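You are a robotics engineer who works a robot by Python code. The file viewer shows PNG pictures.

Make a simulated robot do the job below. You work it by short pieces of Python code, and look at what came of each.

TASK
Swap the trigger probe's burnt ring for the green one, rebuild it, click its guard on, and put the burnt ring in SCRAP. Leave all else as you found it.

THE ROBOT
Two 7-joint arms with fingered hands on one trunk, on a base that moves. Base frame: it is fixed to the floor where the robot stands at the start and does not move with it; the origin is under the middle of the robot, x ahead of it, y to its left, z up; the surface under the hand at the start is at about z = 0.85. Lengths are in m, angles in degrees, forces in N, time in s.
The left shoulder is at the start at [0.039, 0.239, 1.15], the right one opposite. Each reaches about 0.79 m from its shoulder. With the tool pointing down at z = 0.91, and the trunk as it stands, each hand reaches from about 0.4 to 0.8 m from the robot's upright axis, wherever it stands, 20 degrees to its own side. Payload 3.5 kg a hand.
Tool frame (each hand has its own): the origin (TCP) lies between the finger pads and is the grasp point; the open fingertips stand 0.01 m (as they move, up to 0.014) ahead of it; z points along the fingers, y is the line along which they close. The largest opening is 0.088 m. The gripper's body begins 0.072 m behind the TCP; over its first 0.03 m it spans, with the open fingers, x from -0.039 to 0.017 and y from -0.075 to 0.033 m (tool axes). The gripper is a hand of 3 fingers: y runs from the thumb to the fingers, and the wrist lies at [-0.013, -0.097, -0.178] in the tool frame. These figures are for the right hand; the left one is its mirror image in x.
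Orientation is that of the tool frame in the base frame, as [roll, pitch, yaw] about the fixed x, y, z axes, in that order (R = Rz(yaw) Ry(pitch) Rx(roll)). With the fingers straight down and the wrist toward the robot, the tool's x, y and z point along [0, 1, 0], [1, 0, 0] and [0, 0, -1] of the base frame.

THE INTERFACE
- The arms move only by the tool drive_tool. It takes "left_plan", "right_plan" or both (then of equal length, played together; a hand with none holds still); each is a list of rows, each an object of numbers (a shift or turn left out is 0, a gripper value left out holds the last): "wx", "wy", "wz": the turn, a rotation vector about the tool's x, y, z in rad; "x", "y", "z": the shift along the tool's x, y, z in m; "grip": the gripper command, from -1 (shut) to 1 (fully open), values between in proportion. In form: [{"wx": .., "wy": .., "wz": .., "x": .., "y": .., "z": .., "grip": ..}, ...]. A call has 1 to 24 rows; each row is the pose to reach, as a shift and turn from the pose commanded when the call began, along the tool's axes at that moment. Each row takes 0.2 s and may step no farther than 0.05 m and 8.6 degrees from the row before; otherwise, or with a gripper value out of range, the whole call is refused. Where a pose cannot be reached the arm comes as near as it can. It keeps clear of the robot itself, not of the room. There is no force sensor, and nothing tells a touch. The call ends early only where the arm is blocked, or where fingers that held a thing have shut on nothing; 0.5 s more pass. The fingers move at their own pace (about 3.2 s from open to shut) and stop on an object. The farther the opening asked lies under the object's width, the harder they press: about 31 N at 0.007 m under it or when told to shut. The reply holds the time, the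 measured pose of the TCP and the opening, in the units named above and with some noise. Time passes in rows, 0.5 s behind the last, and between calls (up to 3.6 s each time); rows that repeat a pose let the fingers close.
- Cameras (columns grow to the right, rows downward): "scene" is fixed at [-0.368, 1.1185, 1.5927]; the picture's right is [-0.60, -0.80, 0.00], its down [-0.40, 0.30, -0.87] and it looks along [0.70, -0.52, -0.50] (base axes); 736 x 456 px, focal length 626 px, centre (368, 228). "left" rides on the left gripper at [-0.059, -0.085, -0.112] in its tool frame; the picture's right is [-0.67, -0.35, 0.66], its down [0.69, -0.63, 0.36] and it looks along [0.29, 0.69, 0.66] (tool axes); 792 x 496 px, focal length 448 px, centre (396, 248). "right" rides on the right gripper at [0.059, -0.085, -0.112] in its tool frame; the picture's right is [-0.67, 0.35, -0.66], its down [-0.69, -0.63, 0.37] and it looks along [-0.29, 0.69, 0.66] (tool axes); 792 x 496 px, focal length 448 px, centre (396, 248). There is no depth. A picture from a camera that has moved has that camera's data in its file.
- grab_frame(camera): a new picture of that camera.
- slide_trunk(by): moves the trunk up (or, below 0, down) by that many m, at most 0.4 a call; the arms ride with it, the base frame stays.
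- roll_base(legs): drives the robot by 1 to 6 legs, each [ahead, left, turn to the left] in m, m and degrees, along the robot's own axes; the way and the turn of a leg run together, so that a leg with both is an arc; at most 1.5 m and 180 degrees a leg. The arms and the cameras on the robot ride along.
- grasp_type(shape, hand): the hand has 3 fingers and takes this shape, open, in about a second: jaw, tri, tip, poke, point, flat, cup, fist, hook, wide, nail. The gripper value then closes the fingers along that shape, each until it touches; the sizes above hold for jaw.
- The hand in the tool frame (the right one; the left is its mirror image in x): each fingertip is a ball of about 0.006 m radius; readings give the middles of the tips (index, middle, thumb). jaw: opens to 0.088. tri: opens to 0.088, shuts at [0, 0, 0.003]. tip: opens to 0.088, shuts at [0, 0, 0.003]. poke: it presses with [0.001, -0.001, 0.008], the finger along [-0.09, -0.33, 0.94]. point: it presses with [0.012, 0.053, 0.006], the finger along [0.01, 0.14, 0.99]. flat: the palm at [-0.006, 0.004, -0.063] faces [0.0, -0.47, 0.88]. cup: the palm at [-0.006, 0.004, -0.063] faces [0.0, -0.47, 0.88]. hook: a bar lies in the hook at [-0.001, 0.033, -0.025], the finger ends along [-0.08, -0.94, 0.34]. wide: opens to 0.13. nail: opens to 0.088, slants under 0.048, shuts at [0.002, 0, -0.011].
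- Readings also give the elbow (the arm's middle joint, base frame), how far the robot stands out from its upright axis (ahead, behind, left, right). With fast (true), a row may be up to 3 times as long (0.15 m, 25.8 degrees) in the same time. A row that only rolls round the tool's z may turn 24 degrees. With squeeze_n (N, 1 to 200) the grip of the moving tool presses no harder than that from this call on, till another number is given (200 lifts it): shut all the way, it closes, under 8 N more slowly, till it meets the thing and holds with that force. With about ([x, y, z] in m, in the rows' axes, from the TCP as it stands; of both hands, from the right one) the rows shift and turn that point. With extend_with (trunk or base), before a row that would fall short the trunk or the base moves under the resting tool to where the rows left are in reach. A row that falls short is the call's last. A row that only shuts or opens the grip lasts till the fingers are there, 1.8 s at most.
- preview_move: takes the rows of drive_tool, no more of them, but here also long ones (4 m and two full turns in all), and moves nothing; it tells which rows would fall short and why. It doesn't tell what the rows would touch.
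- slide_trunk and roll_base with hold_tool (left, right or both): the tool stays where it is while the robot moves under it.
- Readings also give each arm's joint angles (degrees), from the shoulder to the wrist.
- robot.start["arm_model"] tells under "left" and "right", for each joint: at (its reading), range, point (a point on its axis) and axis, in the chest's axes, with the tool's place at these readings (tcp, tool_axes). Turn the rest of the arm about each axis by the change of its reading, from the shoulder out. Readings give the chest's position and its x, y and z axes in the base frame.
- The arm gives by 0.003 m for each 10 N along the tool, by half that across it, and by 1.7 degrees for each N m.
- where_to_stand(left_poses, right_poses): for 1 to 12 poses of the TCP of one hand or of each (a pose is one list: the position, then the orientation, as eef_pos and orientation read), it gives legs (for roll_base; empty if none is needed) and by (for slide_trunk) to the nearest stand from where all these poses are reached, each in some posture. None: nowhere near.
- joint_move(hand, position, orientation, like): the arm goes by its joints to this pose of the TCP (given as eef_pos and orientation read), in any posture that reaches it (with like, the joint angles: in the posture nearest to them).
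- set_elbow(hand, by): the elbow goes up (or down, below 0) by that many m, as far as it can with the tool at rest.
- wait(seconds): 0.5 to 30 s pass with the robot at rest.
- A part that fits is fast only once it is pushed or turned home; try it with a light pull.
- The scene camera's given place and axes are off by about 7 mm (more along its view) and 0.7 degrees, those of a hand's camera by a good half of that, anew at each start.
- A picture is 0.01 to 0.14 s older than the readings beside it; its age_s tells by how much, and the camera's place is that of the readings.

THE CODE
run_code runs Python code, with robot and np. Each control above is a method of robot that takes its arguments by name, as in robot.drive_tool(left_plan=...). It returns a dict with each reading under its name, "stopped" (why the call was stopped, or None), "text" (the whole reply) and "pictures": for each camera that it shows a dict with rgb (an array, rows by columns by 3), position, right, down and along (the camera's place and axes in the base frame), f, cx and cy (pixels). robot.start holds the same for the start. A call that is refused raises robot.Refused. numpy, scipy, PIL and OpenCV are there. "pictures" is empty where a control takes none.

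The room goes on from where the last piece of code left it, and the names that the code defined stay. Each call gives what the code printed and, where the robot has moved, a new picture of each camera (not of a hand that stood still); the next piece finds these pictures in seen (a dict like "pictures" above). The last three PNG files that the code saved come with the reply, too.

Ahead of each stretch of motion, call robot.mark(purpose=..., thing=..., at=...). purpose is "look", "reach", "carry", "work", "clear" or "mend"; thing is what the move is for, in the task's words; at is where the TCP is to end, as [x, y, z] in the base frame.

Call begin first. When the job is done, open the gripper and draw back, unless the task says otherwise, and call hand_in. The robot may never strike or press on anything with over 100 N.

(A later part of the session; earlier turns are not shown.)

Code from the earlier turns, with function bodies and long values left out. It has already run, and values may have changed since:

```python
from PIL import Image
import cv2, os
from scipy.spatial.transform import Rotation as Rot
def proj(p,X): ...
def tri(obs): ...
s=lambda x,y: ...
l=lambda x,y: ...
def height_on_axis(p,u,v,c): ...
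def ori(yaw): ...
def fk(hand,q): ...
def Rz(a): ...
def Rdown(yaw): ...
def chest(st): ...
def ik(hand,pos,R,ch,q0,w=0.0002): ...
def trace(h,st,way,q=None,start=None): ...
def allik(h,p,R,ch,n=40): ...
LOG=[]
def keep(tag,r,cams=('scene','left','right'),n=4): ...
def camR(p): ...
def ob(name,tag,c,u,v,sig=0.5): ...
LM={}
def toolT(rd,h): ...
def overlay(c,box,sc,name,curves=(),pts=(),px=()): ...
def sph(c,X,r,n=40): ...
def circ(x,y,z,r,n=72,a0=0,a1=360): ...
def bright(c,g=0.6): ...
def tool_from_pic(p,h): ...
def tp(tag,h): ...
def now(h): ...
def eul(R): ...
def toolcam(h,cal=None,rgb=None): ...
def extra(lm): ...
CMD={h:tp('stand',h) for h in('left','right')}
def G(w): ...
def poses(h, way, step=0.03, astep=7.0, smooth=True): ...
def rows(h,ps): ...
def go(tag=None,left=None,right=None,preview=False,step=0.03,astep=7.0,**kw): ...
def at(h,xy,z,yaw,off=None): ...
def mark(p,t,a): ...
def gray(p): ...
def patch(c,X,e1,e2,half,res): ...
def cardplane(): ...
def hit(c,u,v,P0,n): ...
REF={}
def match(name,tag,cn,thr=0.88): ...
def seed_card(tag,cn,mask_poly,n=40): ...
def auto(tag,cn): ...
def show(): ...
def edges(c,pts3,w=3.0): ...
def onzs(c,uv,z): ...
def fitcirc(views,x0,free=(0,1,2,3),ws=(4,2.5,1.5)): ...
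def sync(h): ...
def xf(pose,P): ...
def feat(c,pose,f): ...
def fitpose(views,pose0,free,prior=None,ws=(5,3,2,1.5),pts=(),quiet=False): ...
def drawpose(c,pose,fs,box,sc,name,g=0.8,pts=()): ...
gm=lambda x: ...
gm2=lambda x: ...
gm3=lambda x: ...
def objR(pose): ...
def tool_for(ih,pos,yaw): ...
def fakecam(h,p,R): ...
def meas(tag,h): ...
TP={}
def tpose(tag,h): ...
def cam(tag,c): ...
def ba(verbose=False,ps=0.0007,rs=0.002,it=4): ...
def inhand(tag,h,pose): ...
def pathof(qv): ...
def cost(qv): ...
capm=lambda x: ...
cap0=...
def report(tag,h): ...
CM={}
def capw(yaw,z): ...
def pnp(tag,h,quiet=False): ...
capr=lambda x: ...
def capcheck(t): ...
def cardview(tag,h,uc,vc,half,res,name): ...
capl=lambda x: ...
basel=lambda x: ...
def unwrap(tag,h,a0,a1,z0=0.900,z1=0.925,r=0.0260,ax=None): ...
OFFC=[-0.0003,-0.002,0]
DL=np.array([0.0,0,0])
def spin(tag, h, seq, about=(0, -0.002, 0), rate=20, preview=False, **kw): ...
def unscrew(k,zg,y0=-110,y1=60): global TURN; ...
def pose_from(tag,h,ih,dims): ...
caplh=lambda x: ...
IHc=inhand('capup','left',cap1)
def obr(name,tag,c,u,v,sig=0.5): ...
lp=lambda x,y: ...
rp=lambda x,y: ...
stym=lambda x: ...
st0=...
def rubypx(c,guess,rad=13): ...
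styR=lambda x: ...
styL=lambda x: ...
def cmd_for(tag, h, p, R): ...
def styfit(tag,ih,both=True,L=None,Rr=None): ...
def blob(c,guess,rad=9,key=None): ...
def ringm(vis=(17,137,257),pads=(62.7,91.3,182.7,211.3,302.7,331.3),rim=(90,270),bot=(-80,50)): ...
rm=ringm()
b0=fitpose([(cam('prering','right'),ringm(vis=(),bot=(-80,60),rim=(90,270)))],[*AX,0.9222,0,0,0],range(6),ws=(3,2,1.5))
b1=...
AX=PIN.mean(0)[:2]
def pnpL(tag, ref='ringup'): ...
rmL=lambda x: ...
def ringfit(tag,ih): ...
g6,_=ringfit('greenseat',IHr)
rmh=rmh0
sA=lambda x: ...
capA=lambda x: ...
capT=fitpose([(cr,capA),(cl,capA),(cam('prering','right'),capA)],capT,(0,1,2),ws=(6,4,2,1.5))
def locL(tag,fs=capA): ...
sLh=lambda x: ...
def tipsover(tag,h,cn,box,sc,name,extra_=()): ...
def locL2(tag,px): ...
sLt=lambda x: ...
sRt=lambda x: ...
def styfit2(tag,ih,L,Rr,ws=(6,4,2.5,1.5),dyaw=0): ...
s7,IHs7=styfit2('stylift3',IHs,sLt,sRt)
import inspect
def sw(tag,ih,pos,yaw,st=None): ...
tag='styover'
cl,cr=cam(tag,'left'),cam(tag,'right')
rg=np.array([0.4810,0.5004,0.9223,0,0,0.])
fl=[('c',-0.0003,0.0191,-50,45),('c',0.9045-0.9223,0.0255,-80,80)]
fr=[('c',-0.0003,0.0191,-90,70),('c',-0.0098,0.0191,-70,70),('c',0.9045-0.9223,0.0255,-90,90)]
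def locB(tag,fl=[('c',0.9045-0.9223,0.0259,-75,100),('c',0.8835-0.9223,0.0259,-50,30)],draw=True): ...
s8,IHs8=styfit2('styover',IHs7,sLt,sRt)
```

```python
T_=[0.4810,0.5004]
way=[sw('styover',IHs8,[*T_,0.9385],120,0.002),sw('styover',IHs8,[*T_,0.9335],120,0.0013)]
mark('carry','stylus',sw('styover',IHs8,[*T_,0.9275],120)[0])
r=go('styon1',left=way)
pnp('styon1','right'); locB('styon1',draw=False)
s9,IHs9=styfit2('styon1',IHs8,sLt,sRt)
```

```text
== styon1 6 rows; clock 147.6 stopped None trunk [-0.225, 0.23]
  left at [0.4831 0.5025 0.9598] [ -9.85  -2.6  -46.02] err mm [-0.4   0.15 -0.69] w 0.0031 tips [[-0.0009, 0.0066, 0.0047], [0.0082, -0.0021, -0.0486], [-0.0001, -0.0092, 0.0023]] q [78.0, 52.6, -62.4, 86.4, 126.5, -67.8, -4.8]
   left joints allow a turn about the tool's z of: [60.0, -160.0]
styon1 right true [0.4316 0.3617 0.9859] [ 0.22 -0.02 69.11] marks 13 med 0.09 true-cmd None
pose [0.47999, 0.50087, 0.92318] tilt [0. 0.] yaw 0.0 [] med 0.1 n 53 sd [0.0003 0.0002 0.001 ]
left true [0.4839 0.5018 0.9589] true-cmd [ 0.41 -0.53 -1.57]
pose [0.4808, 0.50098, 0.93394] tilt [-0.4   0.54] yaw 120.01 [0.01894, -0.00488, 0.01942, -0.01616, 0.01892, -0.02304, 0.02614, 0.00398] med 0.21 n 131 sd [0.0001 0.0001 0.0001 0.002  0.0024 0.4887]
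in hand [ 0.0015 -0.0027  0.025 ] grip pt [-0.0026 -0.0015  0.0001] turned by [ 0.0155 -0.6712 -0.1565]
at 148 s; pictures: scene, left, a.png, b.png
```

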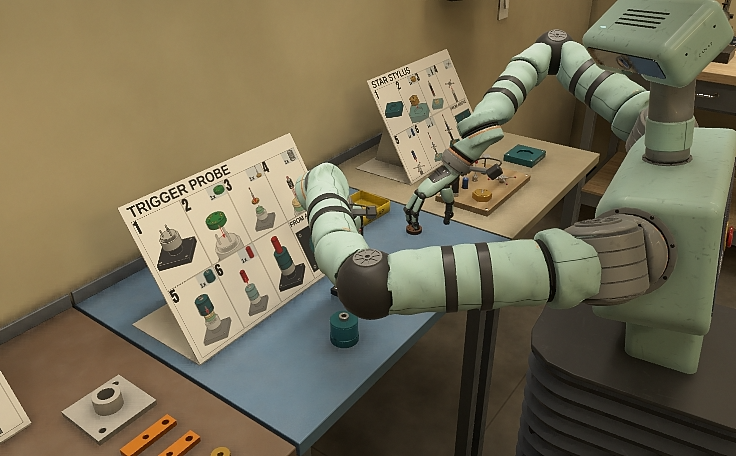

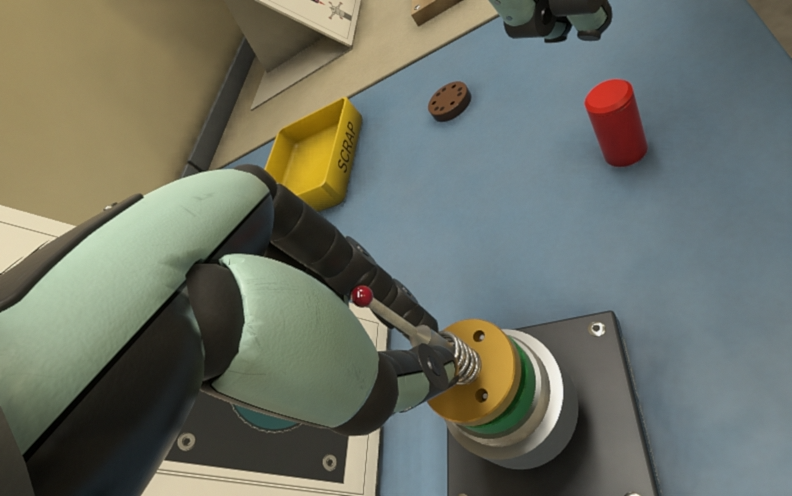

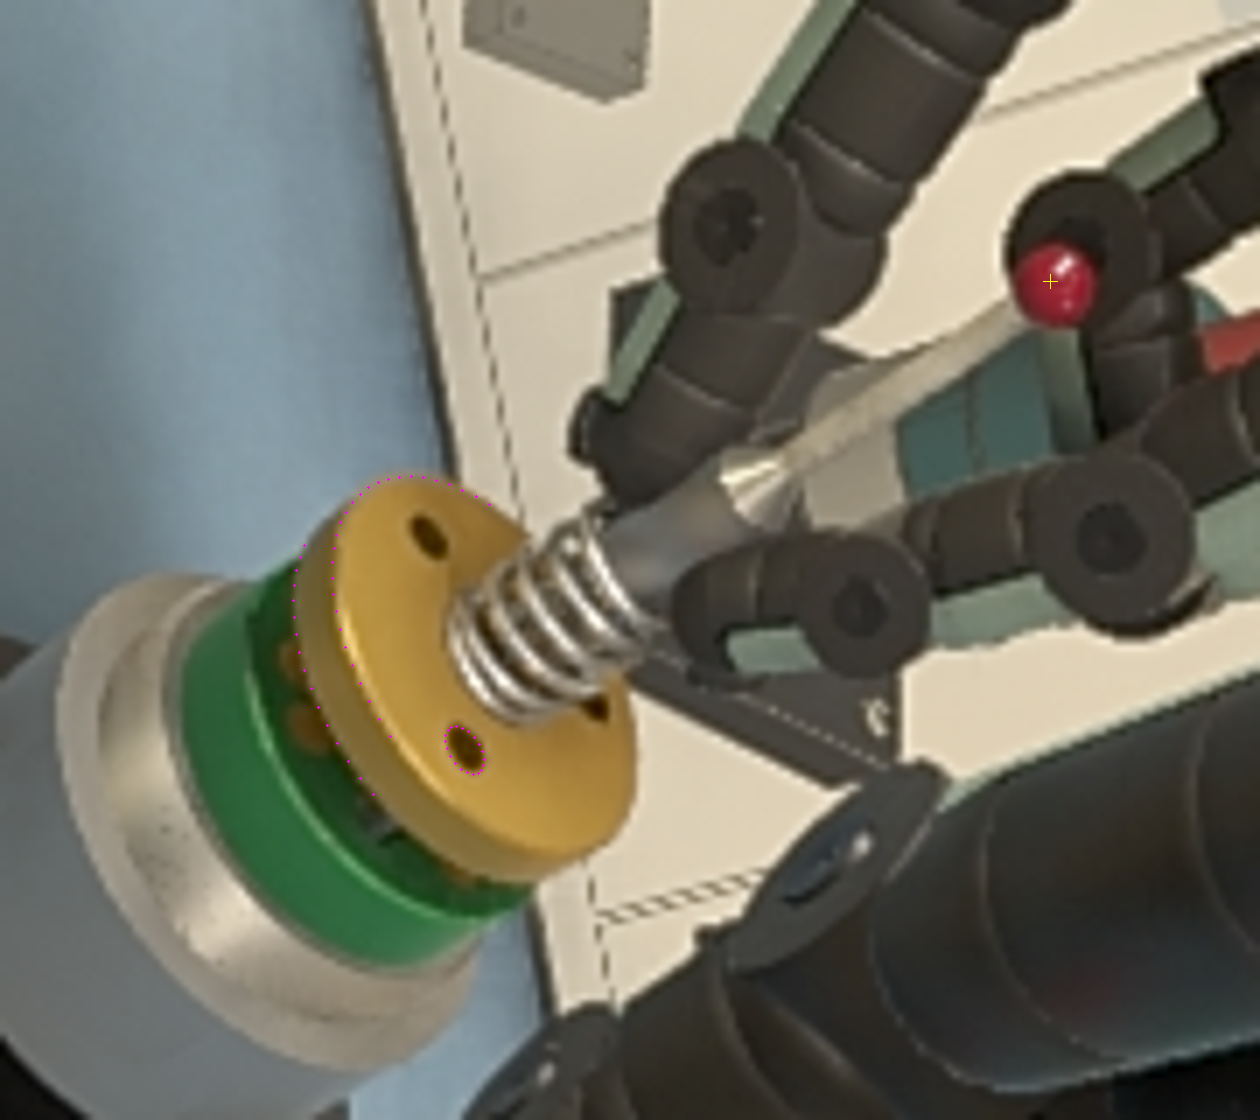

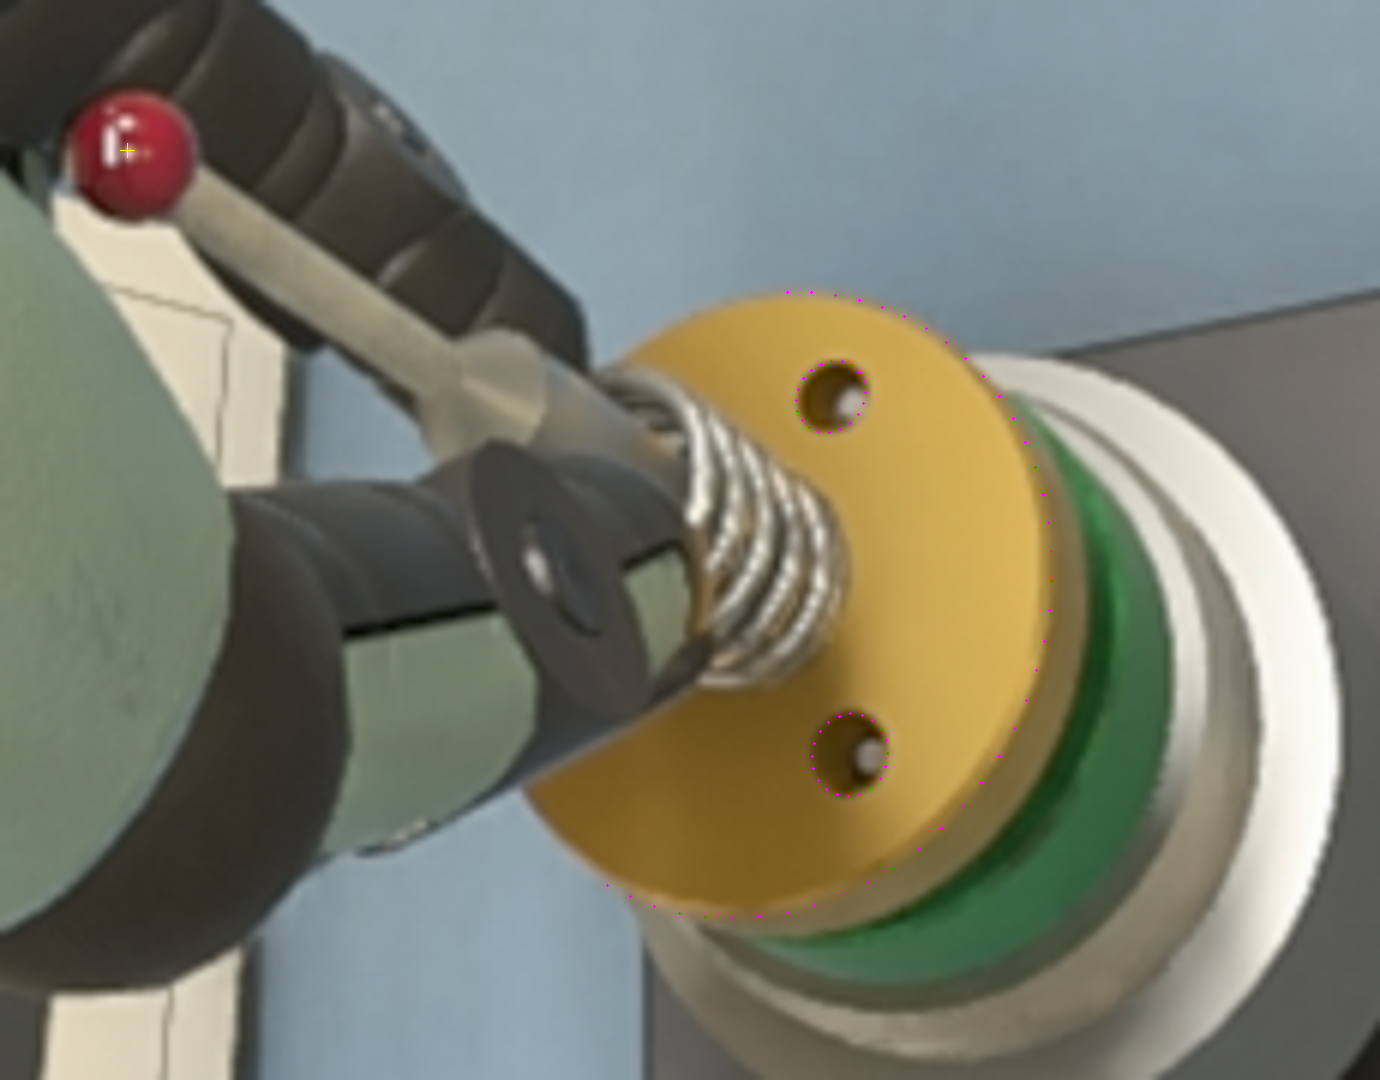

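```python
p,R=CMD['left']
r=go('styon2',left=[(p+[0,-0.0003,-0.0068],None,None,0.0018)])
pnp('styon2','right'); locB('styon2',draw=False)
s10,IHs10=styfit2('styon2',IHs9,sLt,sRt)
```

```text
== styon2 4 rows; clock 148.6 stopped None trunk [-0.225, 0.23]
  left at [0.4842 0.5021 0.9537] [ -9.9   -2.62 -45.96] err mm [0.65 0.02 0.07] w 0.003 tips [[-0.0009, 0.0066, 0.0047], [0.0082, -0.0021, -0.0486], [-0.0006, -0.0096, 0.0023]] q [77.5, 52.1, -62.5, 86.0, 125.9, -67.3, -5.3]
   left joints allow a turn about the tool's z of: [70.0, -160.0]
styon2 right true [0.4315 0.3617 0.986 ] [ 0.2  -0.01 69.11] marks 12 med 0.1 true-cmd None
pose [0.48042, 0.50126, 0.92305] tilt [0. 0.] yaw 0.0 [] med 0.1 n 53 sd [0.0003 0.0002 0.0009]
left true [0.4845 0.501  0.953 ] true-cmd [ 1.03 -1.04 -0.68]
pose [0.48124, 0.50031, 0.9282] tilt [ 0.01 -0.4 ] yaw 121.05 [0.01894, -0.00488, 0.01942, -0.01616, 0.01892, -0.02304, 0.02614, 0.00398] med 0.29 n 106 sd [0.0001 0.0001 0.0001 0.002  0.0025 0.5701]
in hand [ 0.0014 -0.0029  0.0248] grip pt [-0.003  -0.0019  0.    ] turned by [-0.4862  1.0533 -0.8689]
at 149 s; pictures: scene, left, a.png, b.png
```

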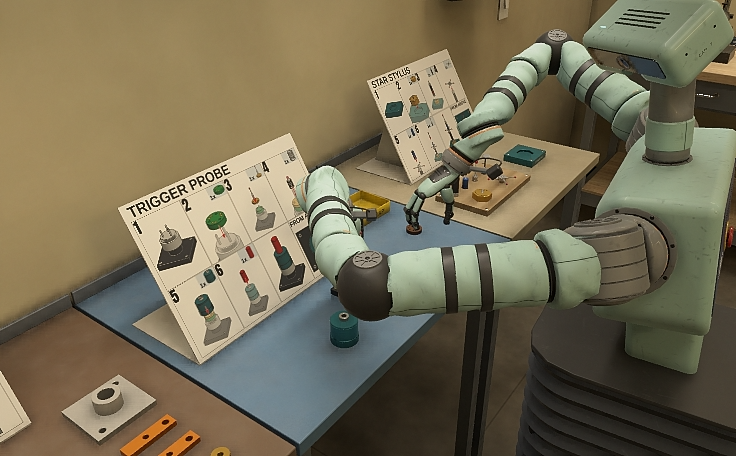

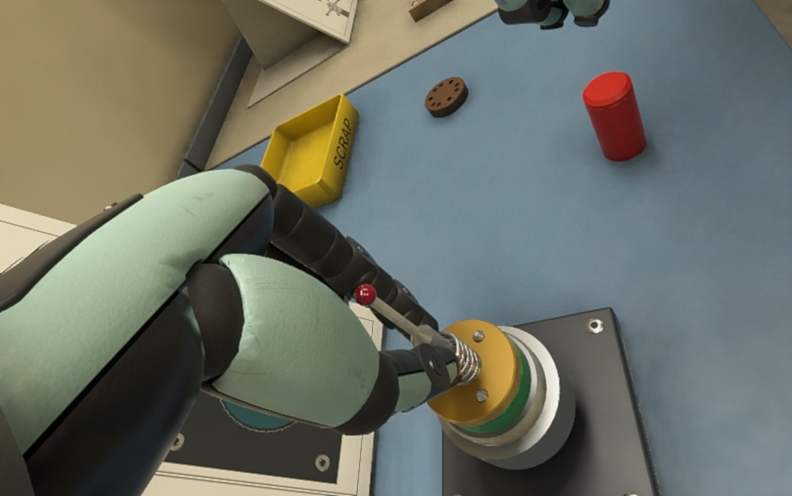

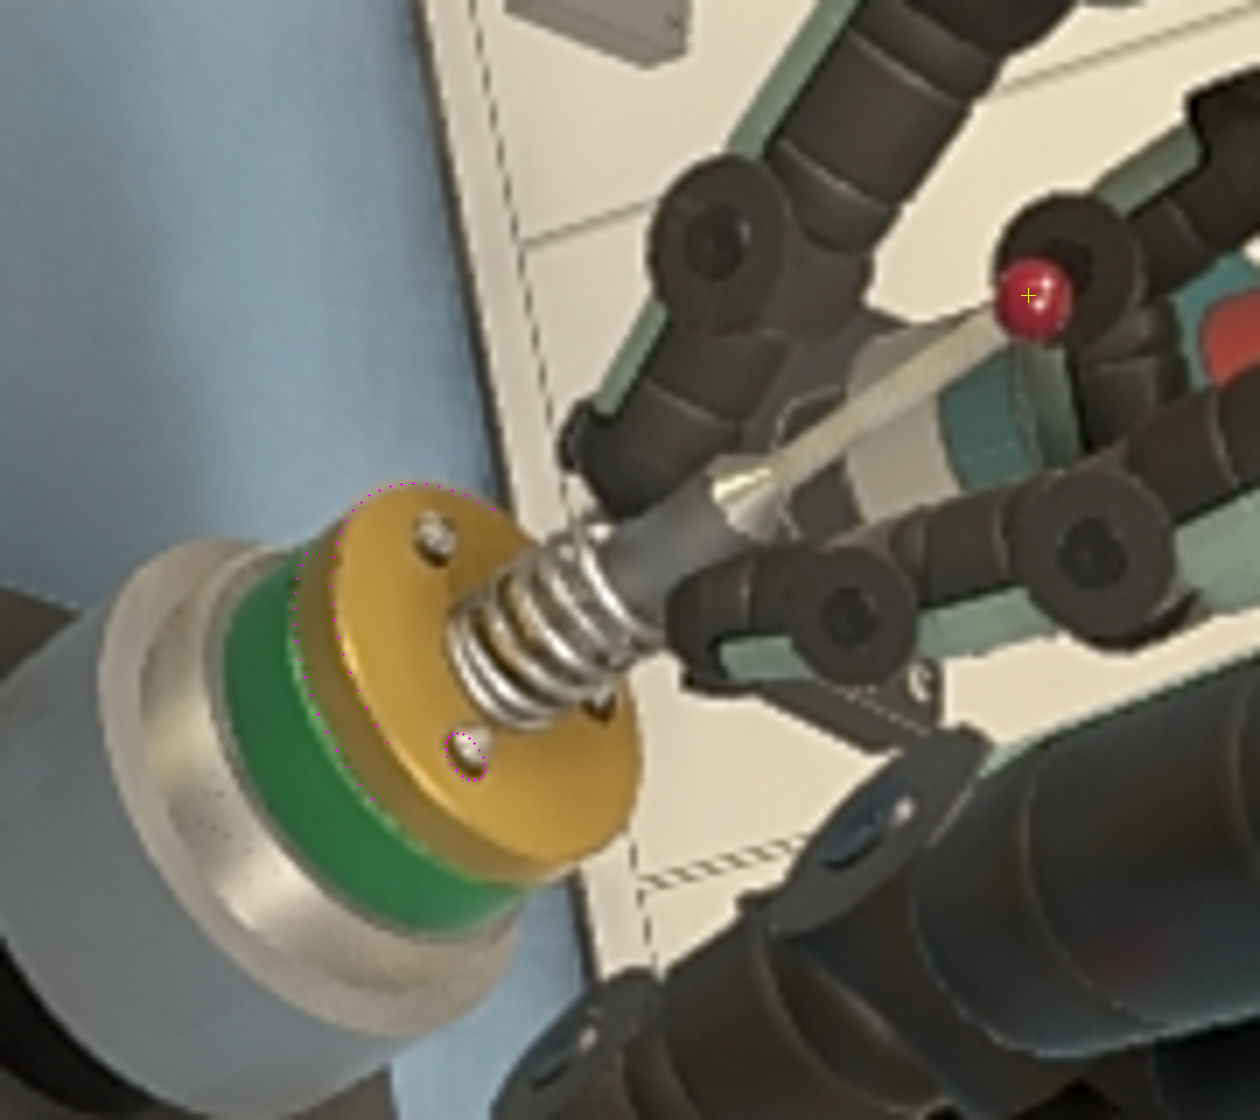

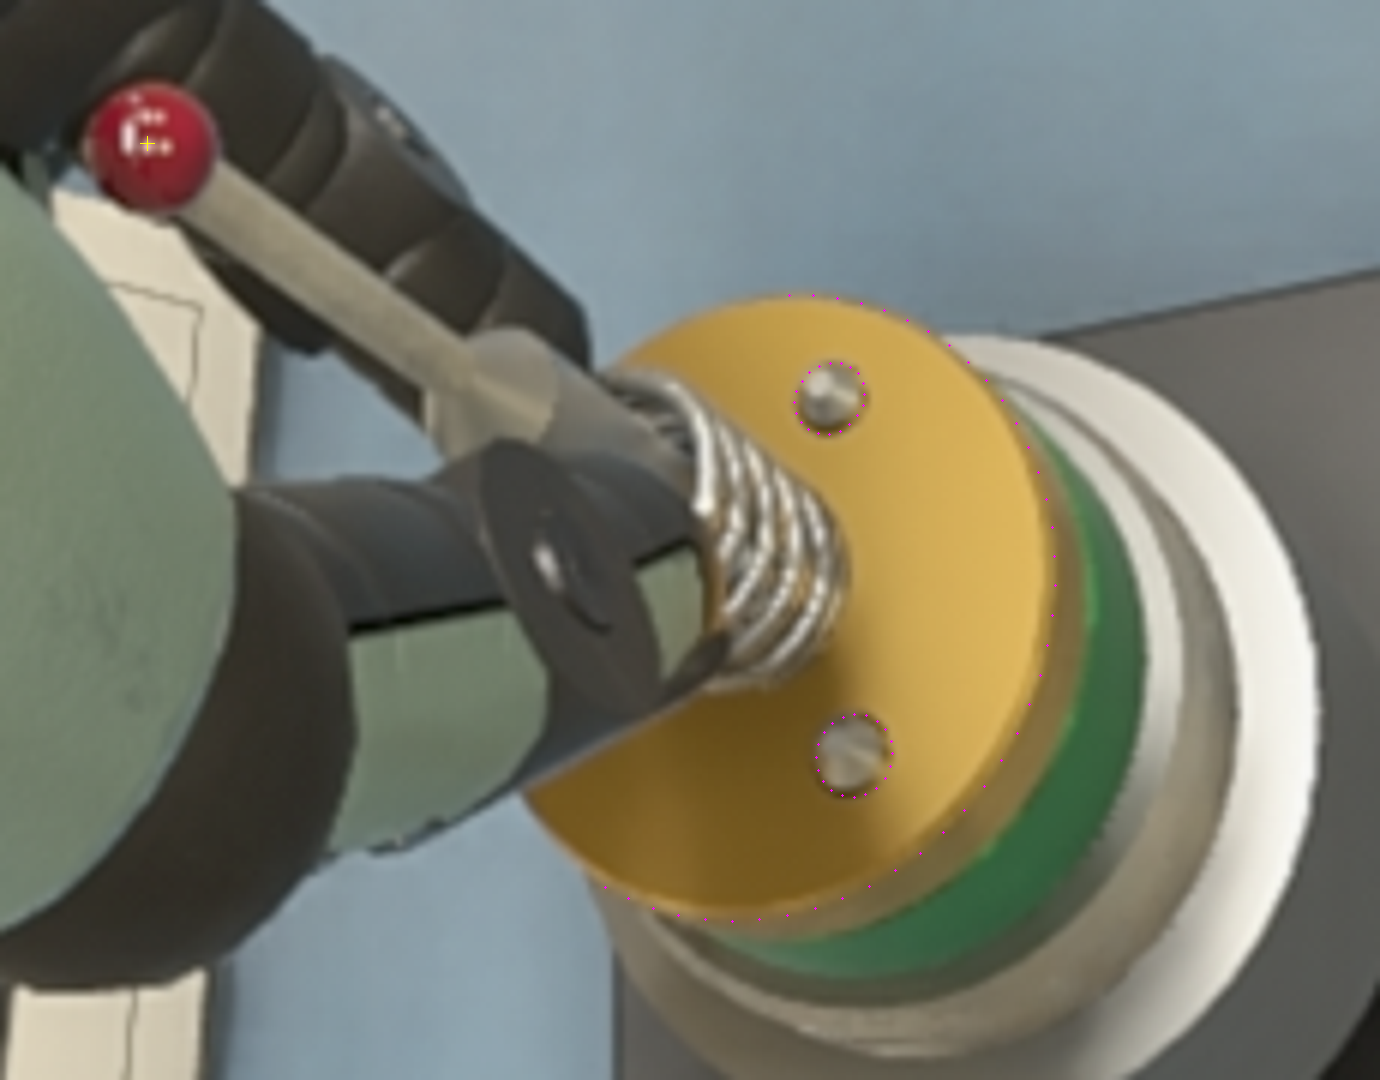

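```python
p,R=CMD['left']
mark('clear','stylus',p+[0.0,0.012,0.06])
r=go('styrel',left=[(p,None,G(0.034)),(p+[0.001,0.001,0.025],None,None,0.0125),(p+[0.0,0.012,0.06],None,None,0.018)])
pnp('styrel','right')
cr=cam('styrel','right')
x=fitpose([(cr,[('c',0,st0[6],-150,150),('c',st0[7],st0[8],-70,70)])],st0,(2,),ws=(2,1.5))
print('ruby px',rubypx(cr,proj(cr,LM['ruby']),14),proj(cr,LM['ruby']))
drawpose(cr,st0,[('c',0,st0[6],-150,150)],(340,80,540,250),6,'a.png',pts=[LM['ruby']])
```

```text
== styrel 7 rows; clock 151.4 stopped None trunk [-0.225, 0.23]
  left at [0.4835 0.5138 1.0129] [ -9.87  -2.56 -45.97] err mm [-0.01 -0.26 -0.77] w 0.0339 tips [[-0.0005, 0.023, 0.003], [0.0069, -0.0026, -0.0397], [-0.0002, -0.0246, 0.0027]] q [82.8, 54.9, -60.5, 85.3, 132.4, -74.1, -2.1]
   left joints allow a turn about the tool's z of: [50.0, -160.0]
styrel right true [0.4316 0.3617 0.9861] [ 0.21 -0.02 69.12] marks 17 med 0.1 true-cmd None
pose [0.48094, 0.50026, 0.92836] tilt [0. 0.] yaw 0.0 [0.01894, -0.00488, 0.01942, -0.01616, 0.01892, -0.02304, 0.02614, 0.00398] med 0.35 n 85 sd [0.0001]
ruby px [489.9264 127.0736] [488.8814 126.626 ]
at 151 s; pictures: scene, left, a.png
```

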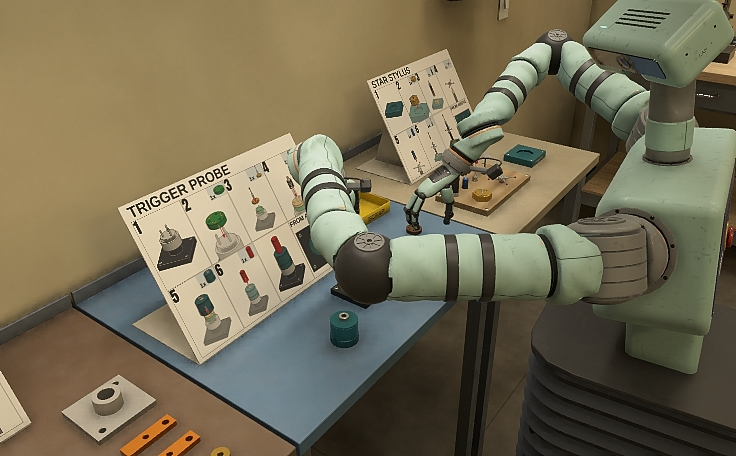

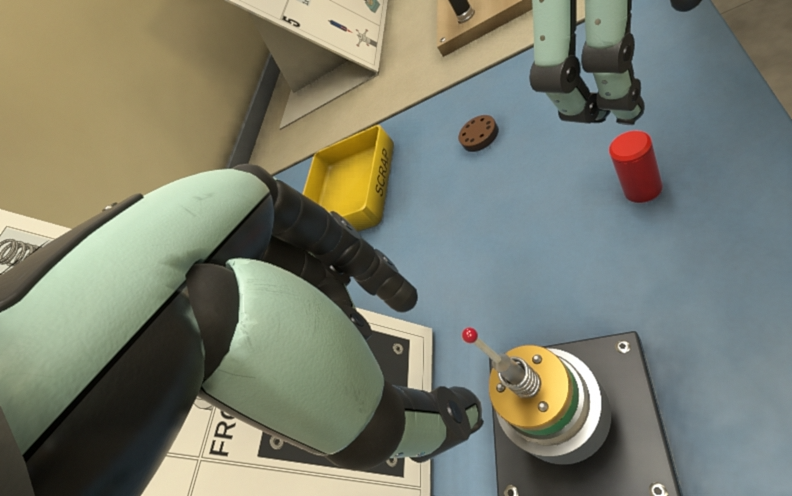

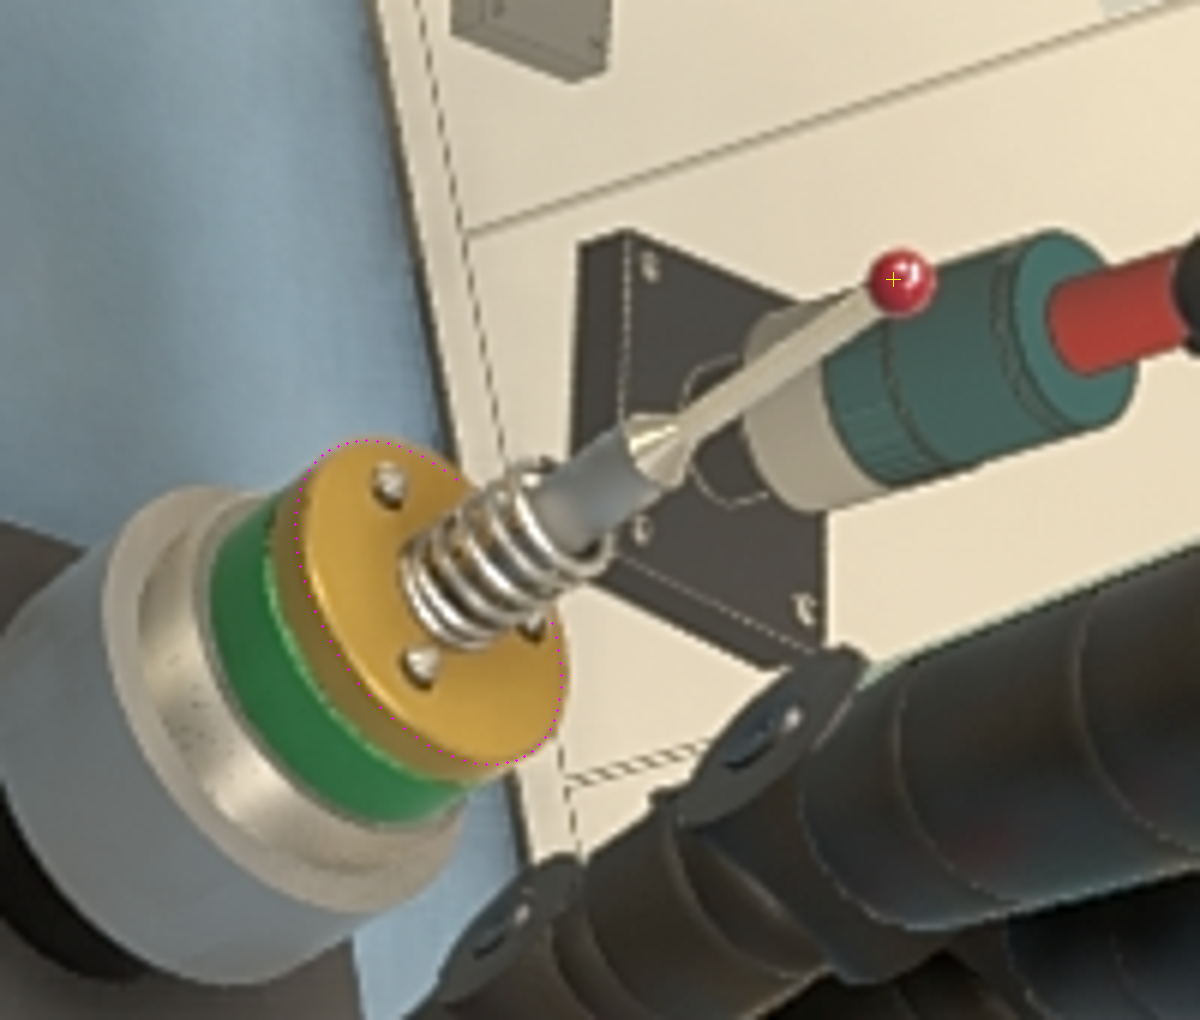

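```python
for t,rd,_ in LOG:
    try: print(t,rd['clock'],np.round(meas(t,'left')[0],3),np.round(eul(meas(t,'left')[1])[2]),np.round(meas(t,'right')[0],3),np.round(eul(meas(t,'right')[1])[2]),rd['left_gripper_width'],rd['right_gripper_width'])
    except Exception as e: print(t,e)
print(b0,b1)
```

```text
stand 2.3 [0.131 0.734 1.01 ] 23.0 [0.404 0.476 1.087] 23.0 0.0878 0.0877
preguard 4.2 [0.131 0.734 1.01 ] 23.0 [0.474 0.498 1.03 ] 40.0 0.0878 0.0556
guardgrip 7.8 [0.13  0.735 1.01 ] 23.0 [0.476 0.505 0.985] 40.0 0.0878 0.0125
guardopen 9.2 [0.13  0.735 1.009] 23.0 [0.476 0.497 0.986] 40.0 0.0878 0.0463
guardgrip2 11.0 [0.131 0.735 1.009] 23.0 [0.478 0.5   0.985] 40.0 0.0878 0.018
guardup 12.4 [0.13  0.735 1.009] 23.0 [0.478 0.5   1.04 ] 40.0 0.0878 0.018
guardover 14.6 [0.131 0.735 1.009] 23.0 [0.456 0.34  0.899] 25.0 0.0878 0.0167
guarddown 16.6 [0.13  0.735 1.009] 23.0 [0.458 0.339 0.884] 25.0 0.0878 0.0453
precap 19.8 [0.429 0.535 1.036] -13.0 [0.484 0.306 0.985] 70.0 0.0812 0.0453
overcap 25.5 [0.479 0.499 1.035] -20.0 [0.484 0.305 0.985] 70.0 0.0812 0.0453
capgrip 29.7 [0.481 0.501 0.941] -20.0 [0.485 0.305 0.985] 70.0 0.0417 0.0453
cappull 30.6 [0.481 0.5   0.943] -20.0 [0.486 0.306 0.985] 70.0 0.0414 0.0453
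capturn1 32.0 [0.483 0.501 0.943] 10.0 [0.485 0.308 0.985] 70.0 0.0388 0.0453
capturn2 33.6 [0.482 0.502 0.943] 55.0 [0.484 0.277 0.991] 68.0 0.0385 0.0453
cappull2 34.6 [0.482 0.502 0.945] 55.0 [0.485 0.277 0.991] 68.0 0.0347 0.0453
capturn3 36.3 [0.481 0.502 0.944] 90.0 [0.484 0.276 0.992] 68.0 0.0374 0.0453
capre1 43.2 [0.48  0.496 0.941] -110.0 [0.483 0.276 0.992] 68.0 0.0437 0.0453
capturn4 46.1 [0.482 0.505 0.942] 55.0 [0.483 0.277 0.992] 68.0 0.0399 0.0453
capre2 51.6 [0.48  0.497 0.941] -110.0 [0.483 0.276 0.992] 68.0 0.0429 0.0453
capun2 54.4 [0.481 0.504 0.942] 60.0 [0.484 0.276 0.992] 68.0 0.0402 0.0453
capre3 59.9 [0.48  0.498 0.942] -110.0 [0.483 0.277 0.992] 68.0 0.0432 0.0453
capun3 62.8 [0.482 0.503 0.943] 60.0 [0.484 0.276 0.992] 68.0 0.0406 0.0453
capre4 68.2 [0.48  0.498 0.942] -110.0 [0.483 0.276 0.992] 68.0 0.0436 0.0453
capun4 71.1 [0.481 0.503 0.943] 60.0 [0.484 0.276 0.991] 68.0 0.0412 0.0453
capre5 76.4 [0.479 0.497 0.944] -110.0 [0.483 0.276 0.991] 68.0 0.0429 0.0453
capun5 79.2 [0.482 0.502 0.944] 60.0 [0.484 0.275 0.992] 68.0 0.0406 0.0453
capre6 84.7 [0.479 0.499 0.945] -110.0 [0.483 0.276 0.992] 68.0 0.0432 0.0453
capun6 87.6 [0.481 0.502 0.947] 60.0 [0.484 0.276 0.992] 68.0 0.041 0.0453
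capup 90.1 [0.481 0.502 1.04 ] 60.0 [0.483 0.276 0.992] 68.0 0.0424 0.0453
capdown 94.0 [0.382 0.615 0.889] 10.0 [0.483 0.276 0.992] 68.0 0.0723 0.0453
presty 95.9 [0.48  0.497 1.013] -10.0 [0.456 0.346 0.985] 62.0 0.0344 0.0453
styaround 97.1 [0.479 0.499 0.954] -10.0 [0.456 0.346 0.985] 62.0 0.0181 0.0453
stygrip 98.7 [0.48  0.499 0.957] -10.0 [0.455 0.346 0.986] 62.0 0.0 0.0453
styup 100.2 [0.479 0.5   0.97 ] -11.0 [0.455 0.346 0.986] 62.0 0.0 0.0453
prering 103.8 [0.451 0.652 0.888] -67.0 [0.479 0.502 0.952] 50.0 0.0 0.0577
ringgrip 106.8 [0.451 0.651 0.889] -67.0 [0.483 0.502 0.924] 50.0 0.0 0.0298
ringup 108.9 [0.451 0.652 0.89 ] -67.0 [0.482 0.503 0.949] 50.0 0.0 0.0304
burntdown 113.2 [0.451 0.652 0.891] -67.0 [0.604 0.257 0.861] 45.0 0.0 0.0556
pregreen 114.6 [0.451 0.652 0.891] -67.0 [0.581 0.327 0.882] 45.0 0.0 0.0556
greengrip 117.1 [0.451 0.652 0.89 ] -67.0 [0.582 0.326 0.863] 45.0 0.0 0.0318
greenover 120.7 [0.451 0.653 0.889] -67.0 [0.481 0.5   0.948] 53.0 0.0 0.0302
greennear 121.3 [0.451 0.653 0.889] -67.0 [0.482 0.503 0.944] 51.0 0.0 0.0302
greenin1 122.4 [0.451 0.653 0.889] -67.0 [0.482 0.504 0.937] 52.0 0.0 0.0302
greenseat 124.0 [0.451 0.653 0.889] -67.0 [0.482 0.502 0.924] 53.0 0.0 0.0309
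greenrel 125.6 [0.451 0.653 0.889] -67.0 [0.482 0.502 0.923] 53.0 0.0536 0.0515
presty2 128.0 [0.423 0.607 0.915] -80.0 [0.432 0.362 0.986] 69.0 0.0531 0.0517
styaround2 129.4 [0.427 0.605 0.864] -80.0 [0.433 0.362 0.985] 69.0 0.0485 0.0517
stytouch 130.3 [0.426 0.605 0.86 ] -80.0 [0.432 0.362 0.986] 69.0 0.0486 0.0517
stygrip2 132.3 [0.426 0.607 0.86 ] -80.0 [0.432 0.361 0.985] 69.0 0.0306 0.0517
stylift2 134.2 [0.442 0.605 0.868] -80.0 [0.432 0.361 0.986] 69.0 0.0214 0.0517
styopen3 135.9 [0.441 0.612 0.884] -75.0 [0.432 0.361 0.986] 69.0 0.0568 0.0517
stytip 136.8 [0.441 0.612 0.883] -75.0 [0.432 0.361 0.986] 69.0 0.0765 0.0517
stynarrow 141.6 [0.443 0.609 0.884] -75.0 [0.432 0.361 0.986] 69.0 0.0166 0.0517
stylift3 143.3 [0.443 0.609 0.891] -75.0 [0.432 0.361 0.987] 69.0 0.0031 0.0517
styover 146.1 [0.483 0.501 0.968] -45.0 [0.432 0.361 0.986] 69.0 0.0031 0.0517
styon1 147.6 [0.483 0.503 0.96 ] -46.0 [0.432 0.361 0.986] 69.0 0.0031 0.0517
styon2 148.6 [0.484 0.502 0.954] -46.0 [0.432 0.361 0.987] 69.0 0.003 0.0517
styrel 151.4 [0.484 0.514 1.013] -46.0 [0.432 0.361 0.986] 69.0 0.0339 0.0517
[ 0.482   0.5004  0.9212  0.0016 -0.0043  0.1923] [ 0.482   0.5008  0.9218 -0.0054  0.0016 -1.255 ]
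at 151 s; pictures: none, as the robot has not moved
```

```python
def sideview(c,W=0.035,z0=0.895,z1=0.998,res=0.0001):
    d=c['position'][:2]-AX; d/=np.linalg.norm(d); e=np.array([-d[1],d[0]])
    xs=np.arange(-W,W,res); zs=np.arange(z1,z0,-res); X,Z=np.meshgrid(xs,zs)
    Pw=np.stack([AX[0]+X*e[0],AX[1]+X*e[1],Z],-1); uv=proj(c,Pw.reshape(-1,3)).reshape(*X.shape,2)
    return cv2.remap(c['rgb'],np.float32(uv[...,0]-.5),np.float32(uv[...,1]-.5),cv2.INTER_CUBIC)
for t in('presty',): pnp(t,'right'); pnp(t,'left')
pnp('styrel','left')
Image.fromarray(np.hstack([sideview(cam('presty','right'),z0=0.885),sideview(cam('styrel','right'),z0=0.885)])).save('a.png')
for t in('presty','styrel'):
    cl,cr=cam(t,'left'),cam(t,'right')
    x=fitpose([(cr,[('c',0,st0[6],-150,150)]),(cl,[('c',0,st0[6],-100,120)])],st0,(0,1,2),ws=(2,1.5))
    print(t,'ruby',tri([(cl,rubypx(cl,proj(cl,LM['ruby']),22)),(cr,rubypx(cr,proj(cr,LM['ruby']),14))]) if True else 0)
```

```text
presty right true [0.4572 0.3459 0.9853] [ 0.23  0.06 62.2 ] marks 11 med 0.24 true-cmd [-0.83  0.94  0.26]
presty left true [0.4801 0.4972 1.0122] [-0.25  0.36 -9.92] marks 8 med 0.23 true-cmd [-0.04 -0.66  0.17]
styrel left true [0.483  0.5133 1.0136] [ -9.9   -2.58 -45.95] marks 2 med 0.34 true-cmd [-0.49 -0.72 -0.05]
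pose [0.48091, 0.50038, 0.92753] tilt [0. 0.] yaw 0.0 [0.01894, -0.00488, 0.01942, -0.01616, 0.01892, -0.02304, 0.02614, 0.00398] med 0.19 n 99 sd [0.0001 0.0001 0.0002]
Traceback (most recent call last):
  File "code89", line 12, in <module>
    print(t,'ruby',tri([(cl,rubypx(cl,proj(cl,LM['ruby']),22)),(cr,rubypx(cr,proj(cr,LM['ruby']),14))]) if True else 0)
                   ~~~^^^^^^^^^^^^^^^^^^^^^^^^^^^^^^^^^^^^^^^^^^^^^^^^^^^^^^^^^^^^^^^^^^^^^^^^^^^^^^^^^
  File "code3", line 13, in tri
    A=np.zeros((3,3));b=np.zeros(3);rs=[ray(*o) for o in obs]
                                        ~~~^^^^
TypeError: ray() missing 1 required positional argument: 'v'
at 151 s; pictures: a.png
```

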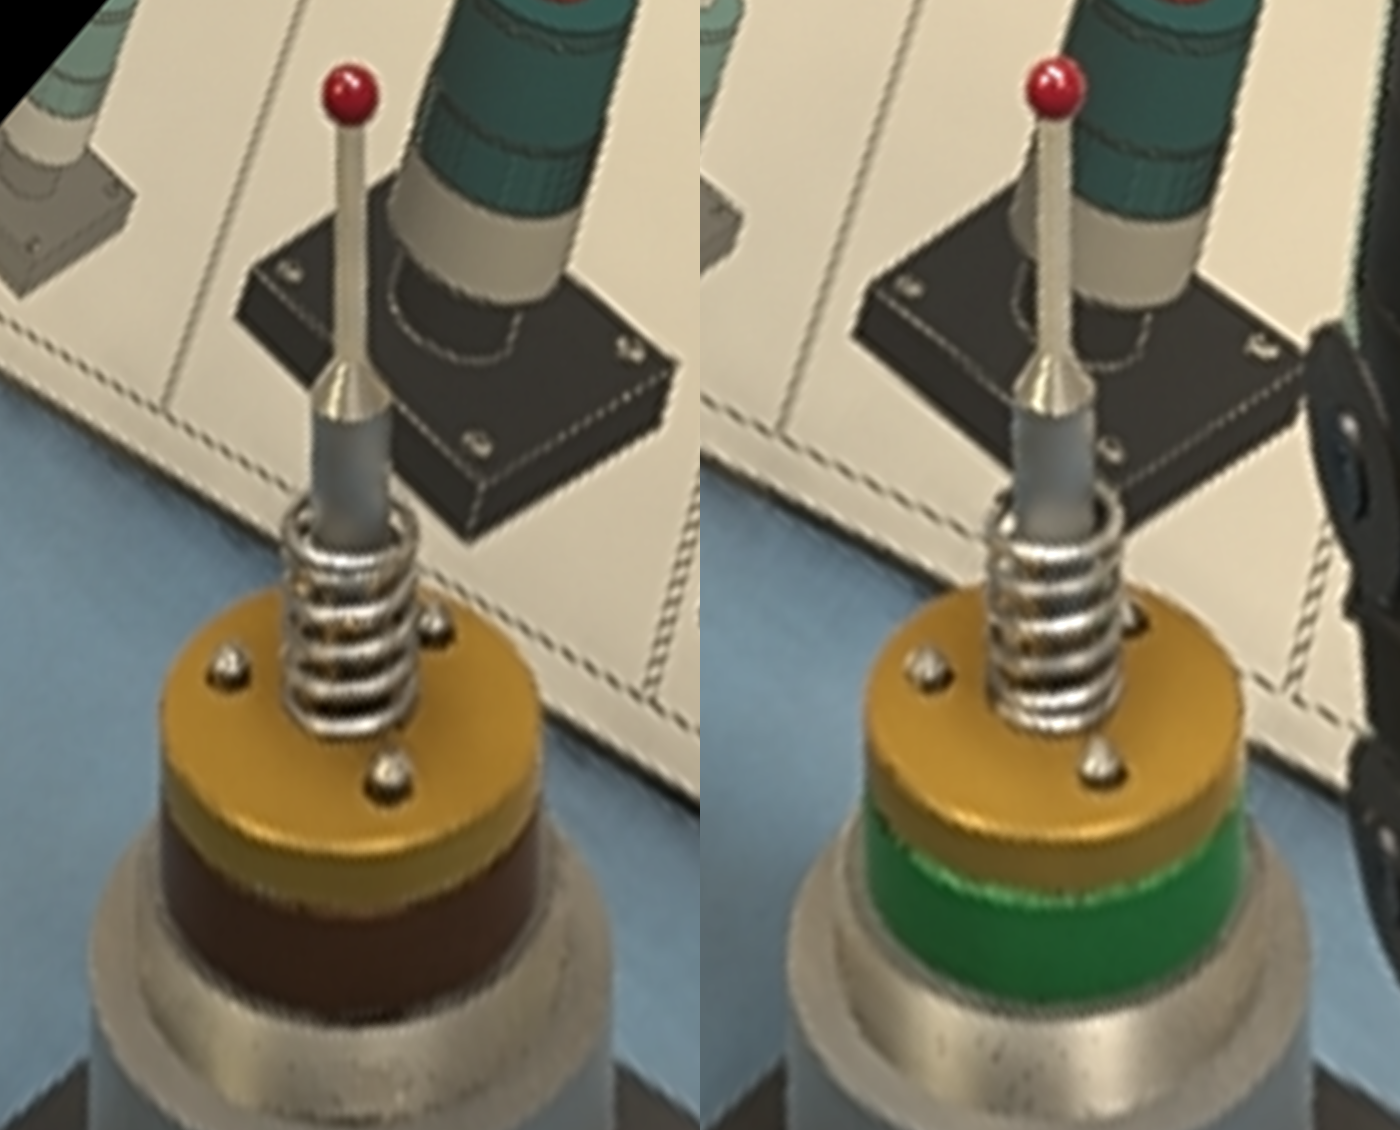

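```python
OC=np.array([0.0005,-0.003,0])
print(OFFC,DL,IHc[0],capT)
pg_=at('left',capT[:2],0.8875,10,OC)
lw=[(np.array([0.455,0.548,1.012]),Rdown(-28)@Rot.from_euler('y',-5,degrees=True).as_matrix(),G(0.07)),(np.array([0.40,0.60,0.965]),2,G(0.07)),(pg_+[0,0,0.04],10,G(0.07))]
rw=[(np.array([0.485,0.275,0.992]),68,None,0.012)]
go(left=lw,right=rw,preview=True)
mark('reach','cap',pg_)
r=go('precap2',left=lw,right=rw)
r=robot.grasp_type(shape='jaw',hand='left'); keep('precap3',r); report('precap3','left')
locL('precap3')
drawpose(cam('precap3','left'),capT,capA,(300,200,700,496),3,'a.png')
```

```text
[-0.0003, -0.002, 0] [0. 0. 0.] [-0.0009 -0.0043 -0.0093] [  0.3774   0.6147   0.8964   0.       0.     -49.7672   0.0255   0.0079   0.009   -0.0466   0.0257   0.0255  -0.0678   0.0259   0.005 ]
10 rows every row is in reach
left fingertips at the last pose, as now bent (base frame): [[0.403, 0.619, 0.924], [0.376, 0.621, 0.967], [0.357, 0.61, 0.924]]
right fingertips at the last pose, as now bent (base frame): [[0.491, 0.308, 0.988], [0.504, 0.303, 0.987], [0.471, 0.246, 0.988]]
== precap2 10 rows; clock 154.5 stopped None trunk [-0.225, 0.23]
  left at [0.38   0.6141 0.9292] [0.03 0.05 9.94] err mm [-0.49 -0.68  1.68] w 0.0723 tips [[0.0005, 0.0404, 0.0036], [0.0069, -0.0026, -0.0397], [-0.0006, -0.0426, 0.0022]] q [74.9, 80.3, -74.2, 124.1, 71.4, -64.6, 80.0]
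   left joints allow a turn about the tool's z of: [130.0, -70.0]
  right at [0.4844 0.2785 0.9901] [ 0.32 -0.18 68.21] err mm [-0.56  3.55 -1.93] w 0.0517 tips [[0.0048, 0.0326, 0.0027], [-0.0093, 0.0319, 0.0035], [-0.0007, -0.0337, 0.0029]] q [108.4, 74.2, -99.6, 125.4, -113.6, 43.4, -153.9]
   right joints allow a turn about the tool's z of: [360.0, -10.0]
  left at [0.3801 0.614  0.9292] [0.03 0.05 9.93] err mm [-0.38 -0.79  1.68] w 0.0848 tips [[-0.0051, 0.0491, 0.0014], [0.0098, 0.0442, 0.0044], [-0.0007, -0.0503, 0.002]] q [74.9, 80.3, -74.2, 124.1, 71.4, -64.6, 80.0]
left true [0.3811 0.6152 0.9283] vis corr [ 0.96  1.18 -0.92] true-cmd [0.59 0.4  0.76] plate in tool [-0.0149  0.0592  0.0723]
at 155 s; pictures: scene, right, left, a.png
```

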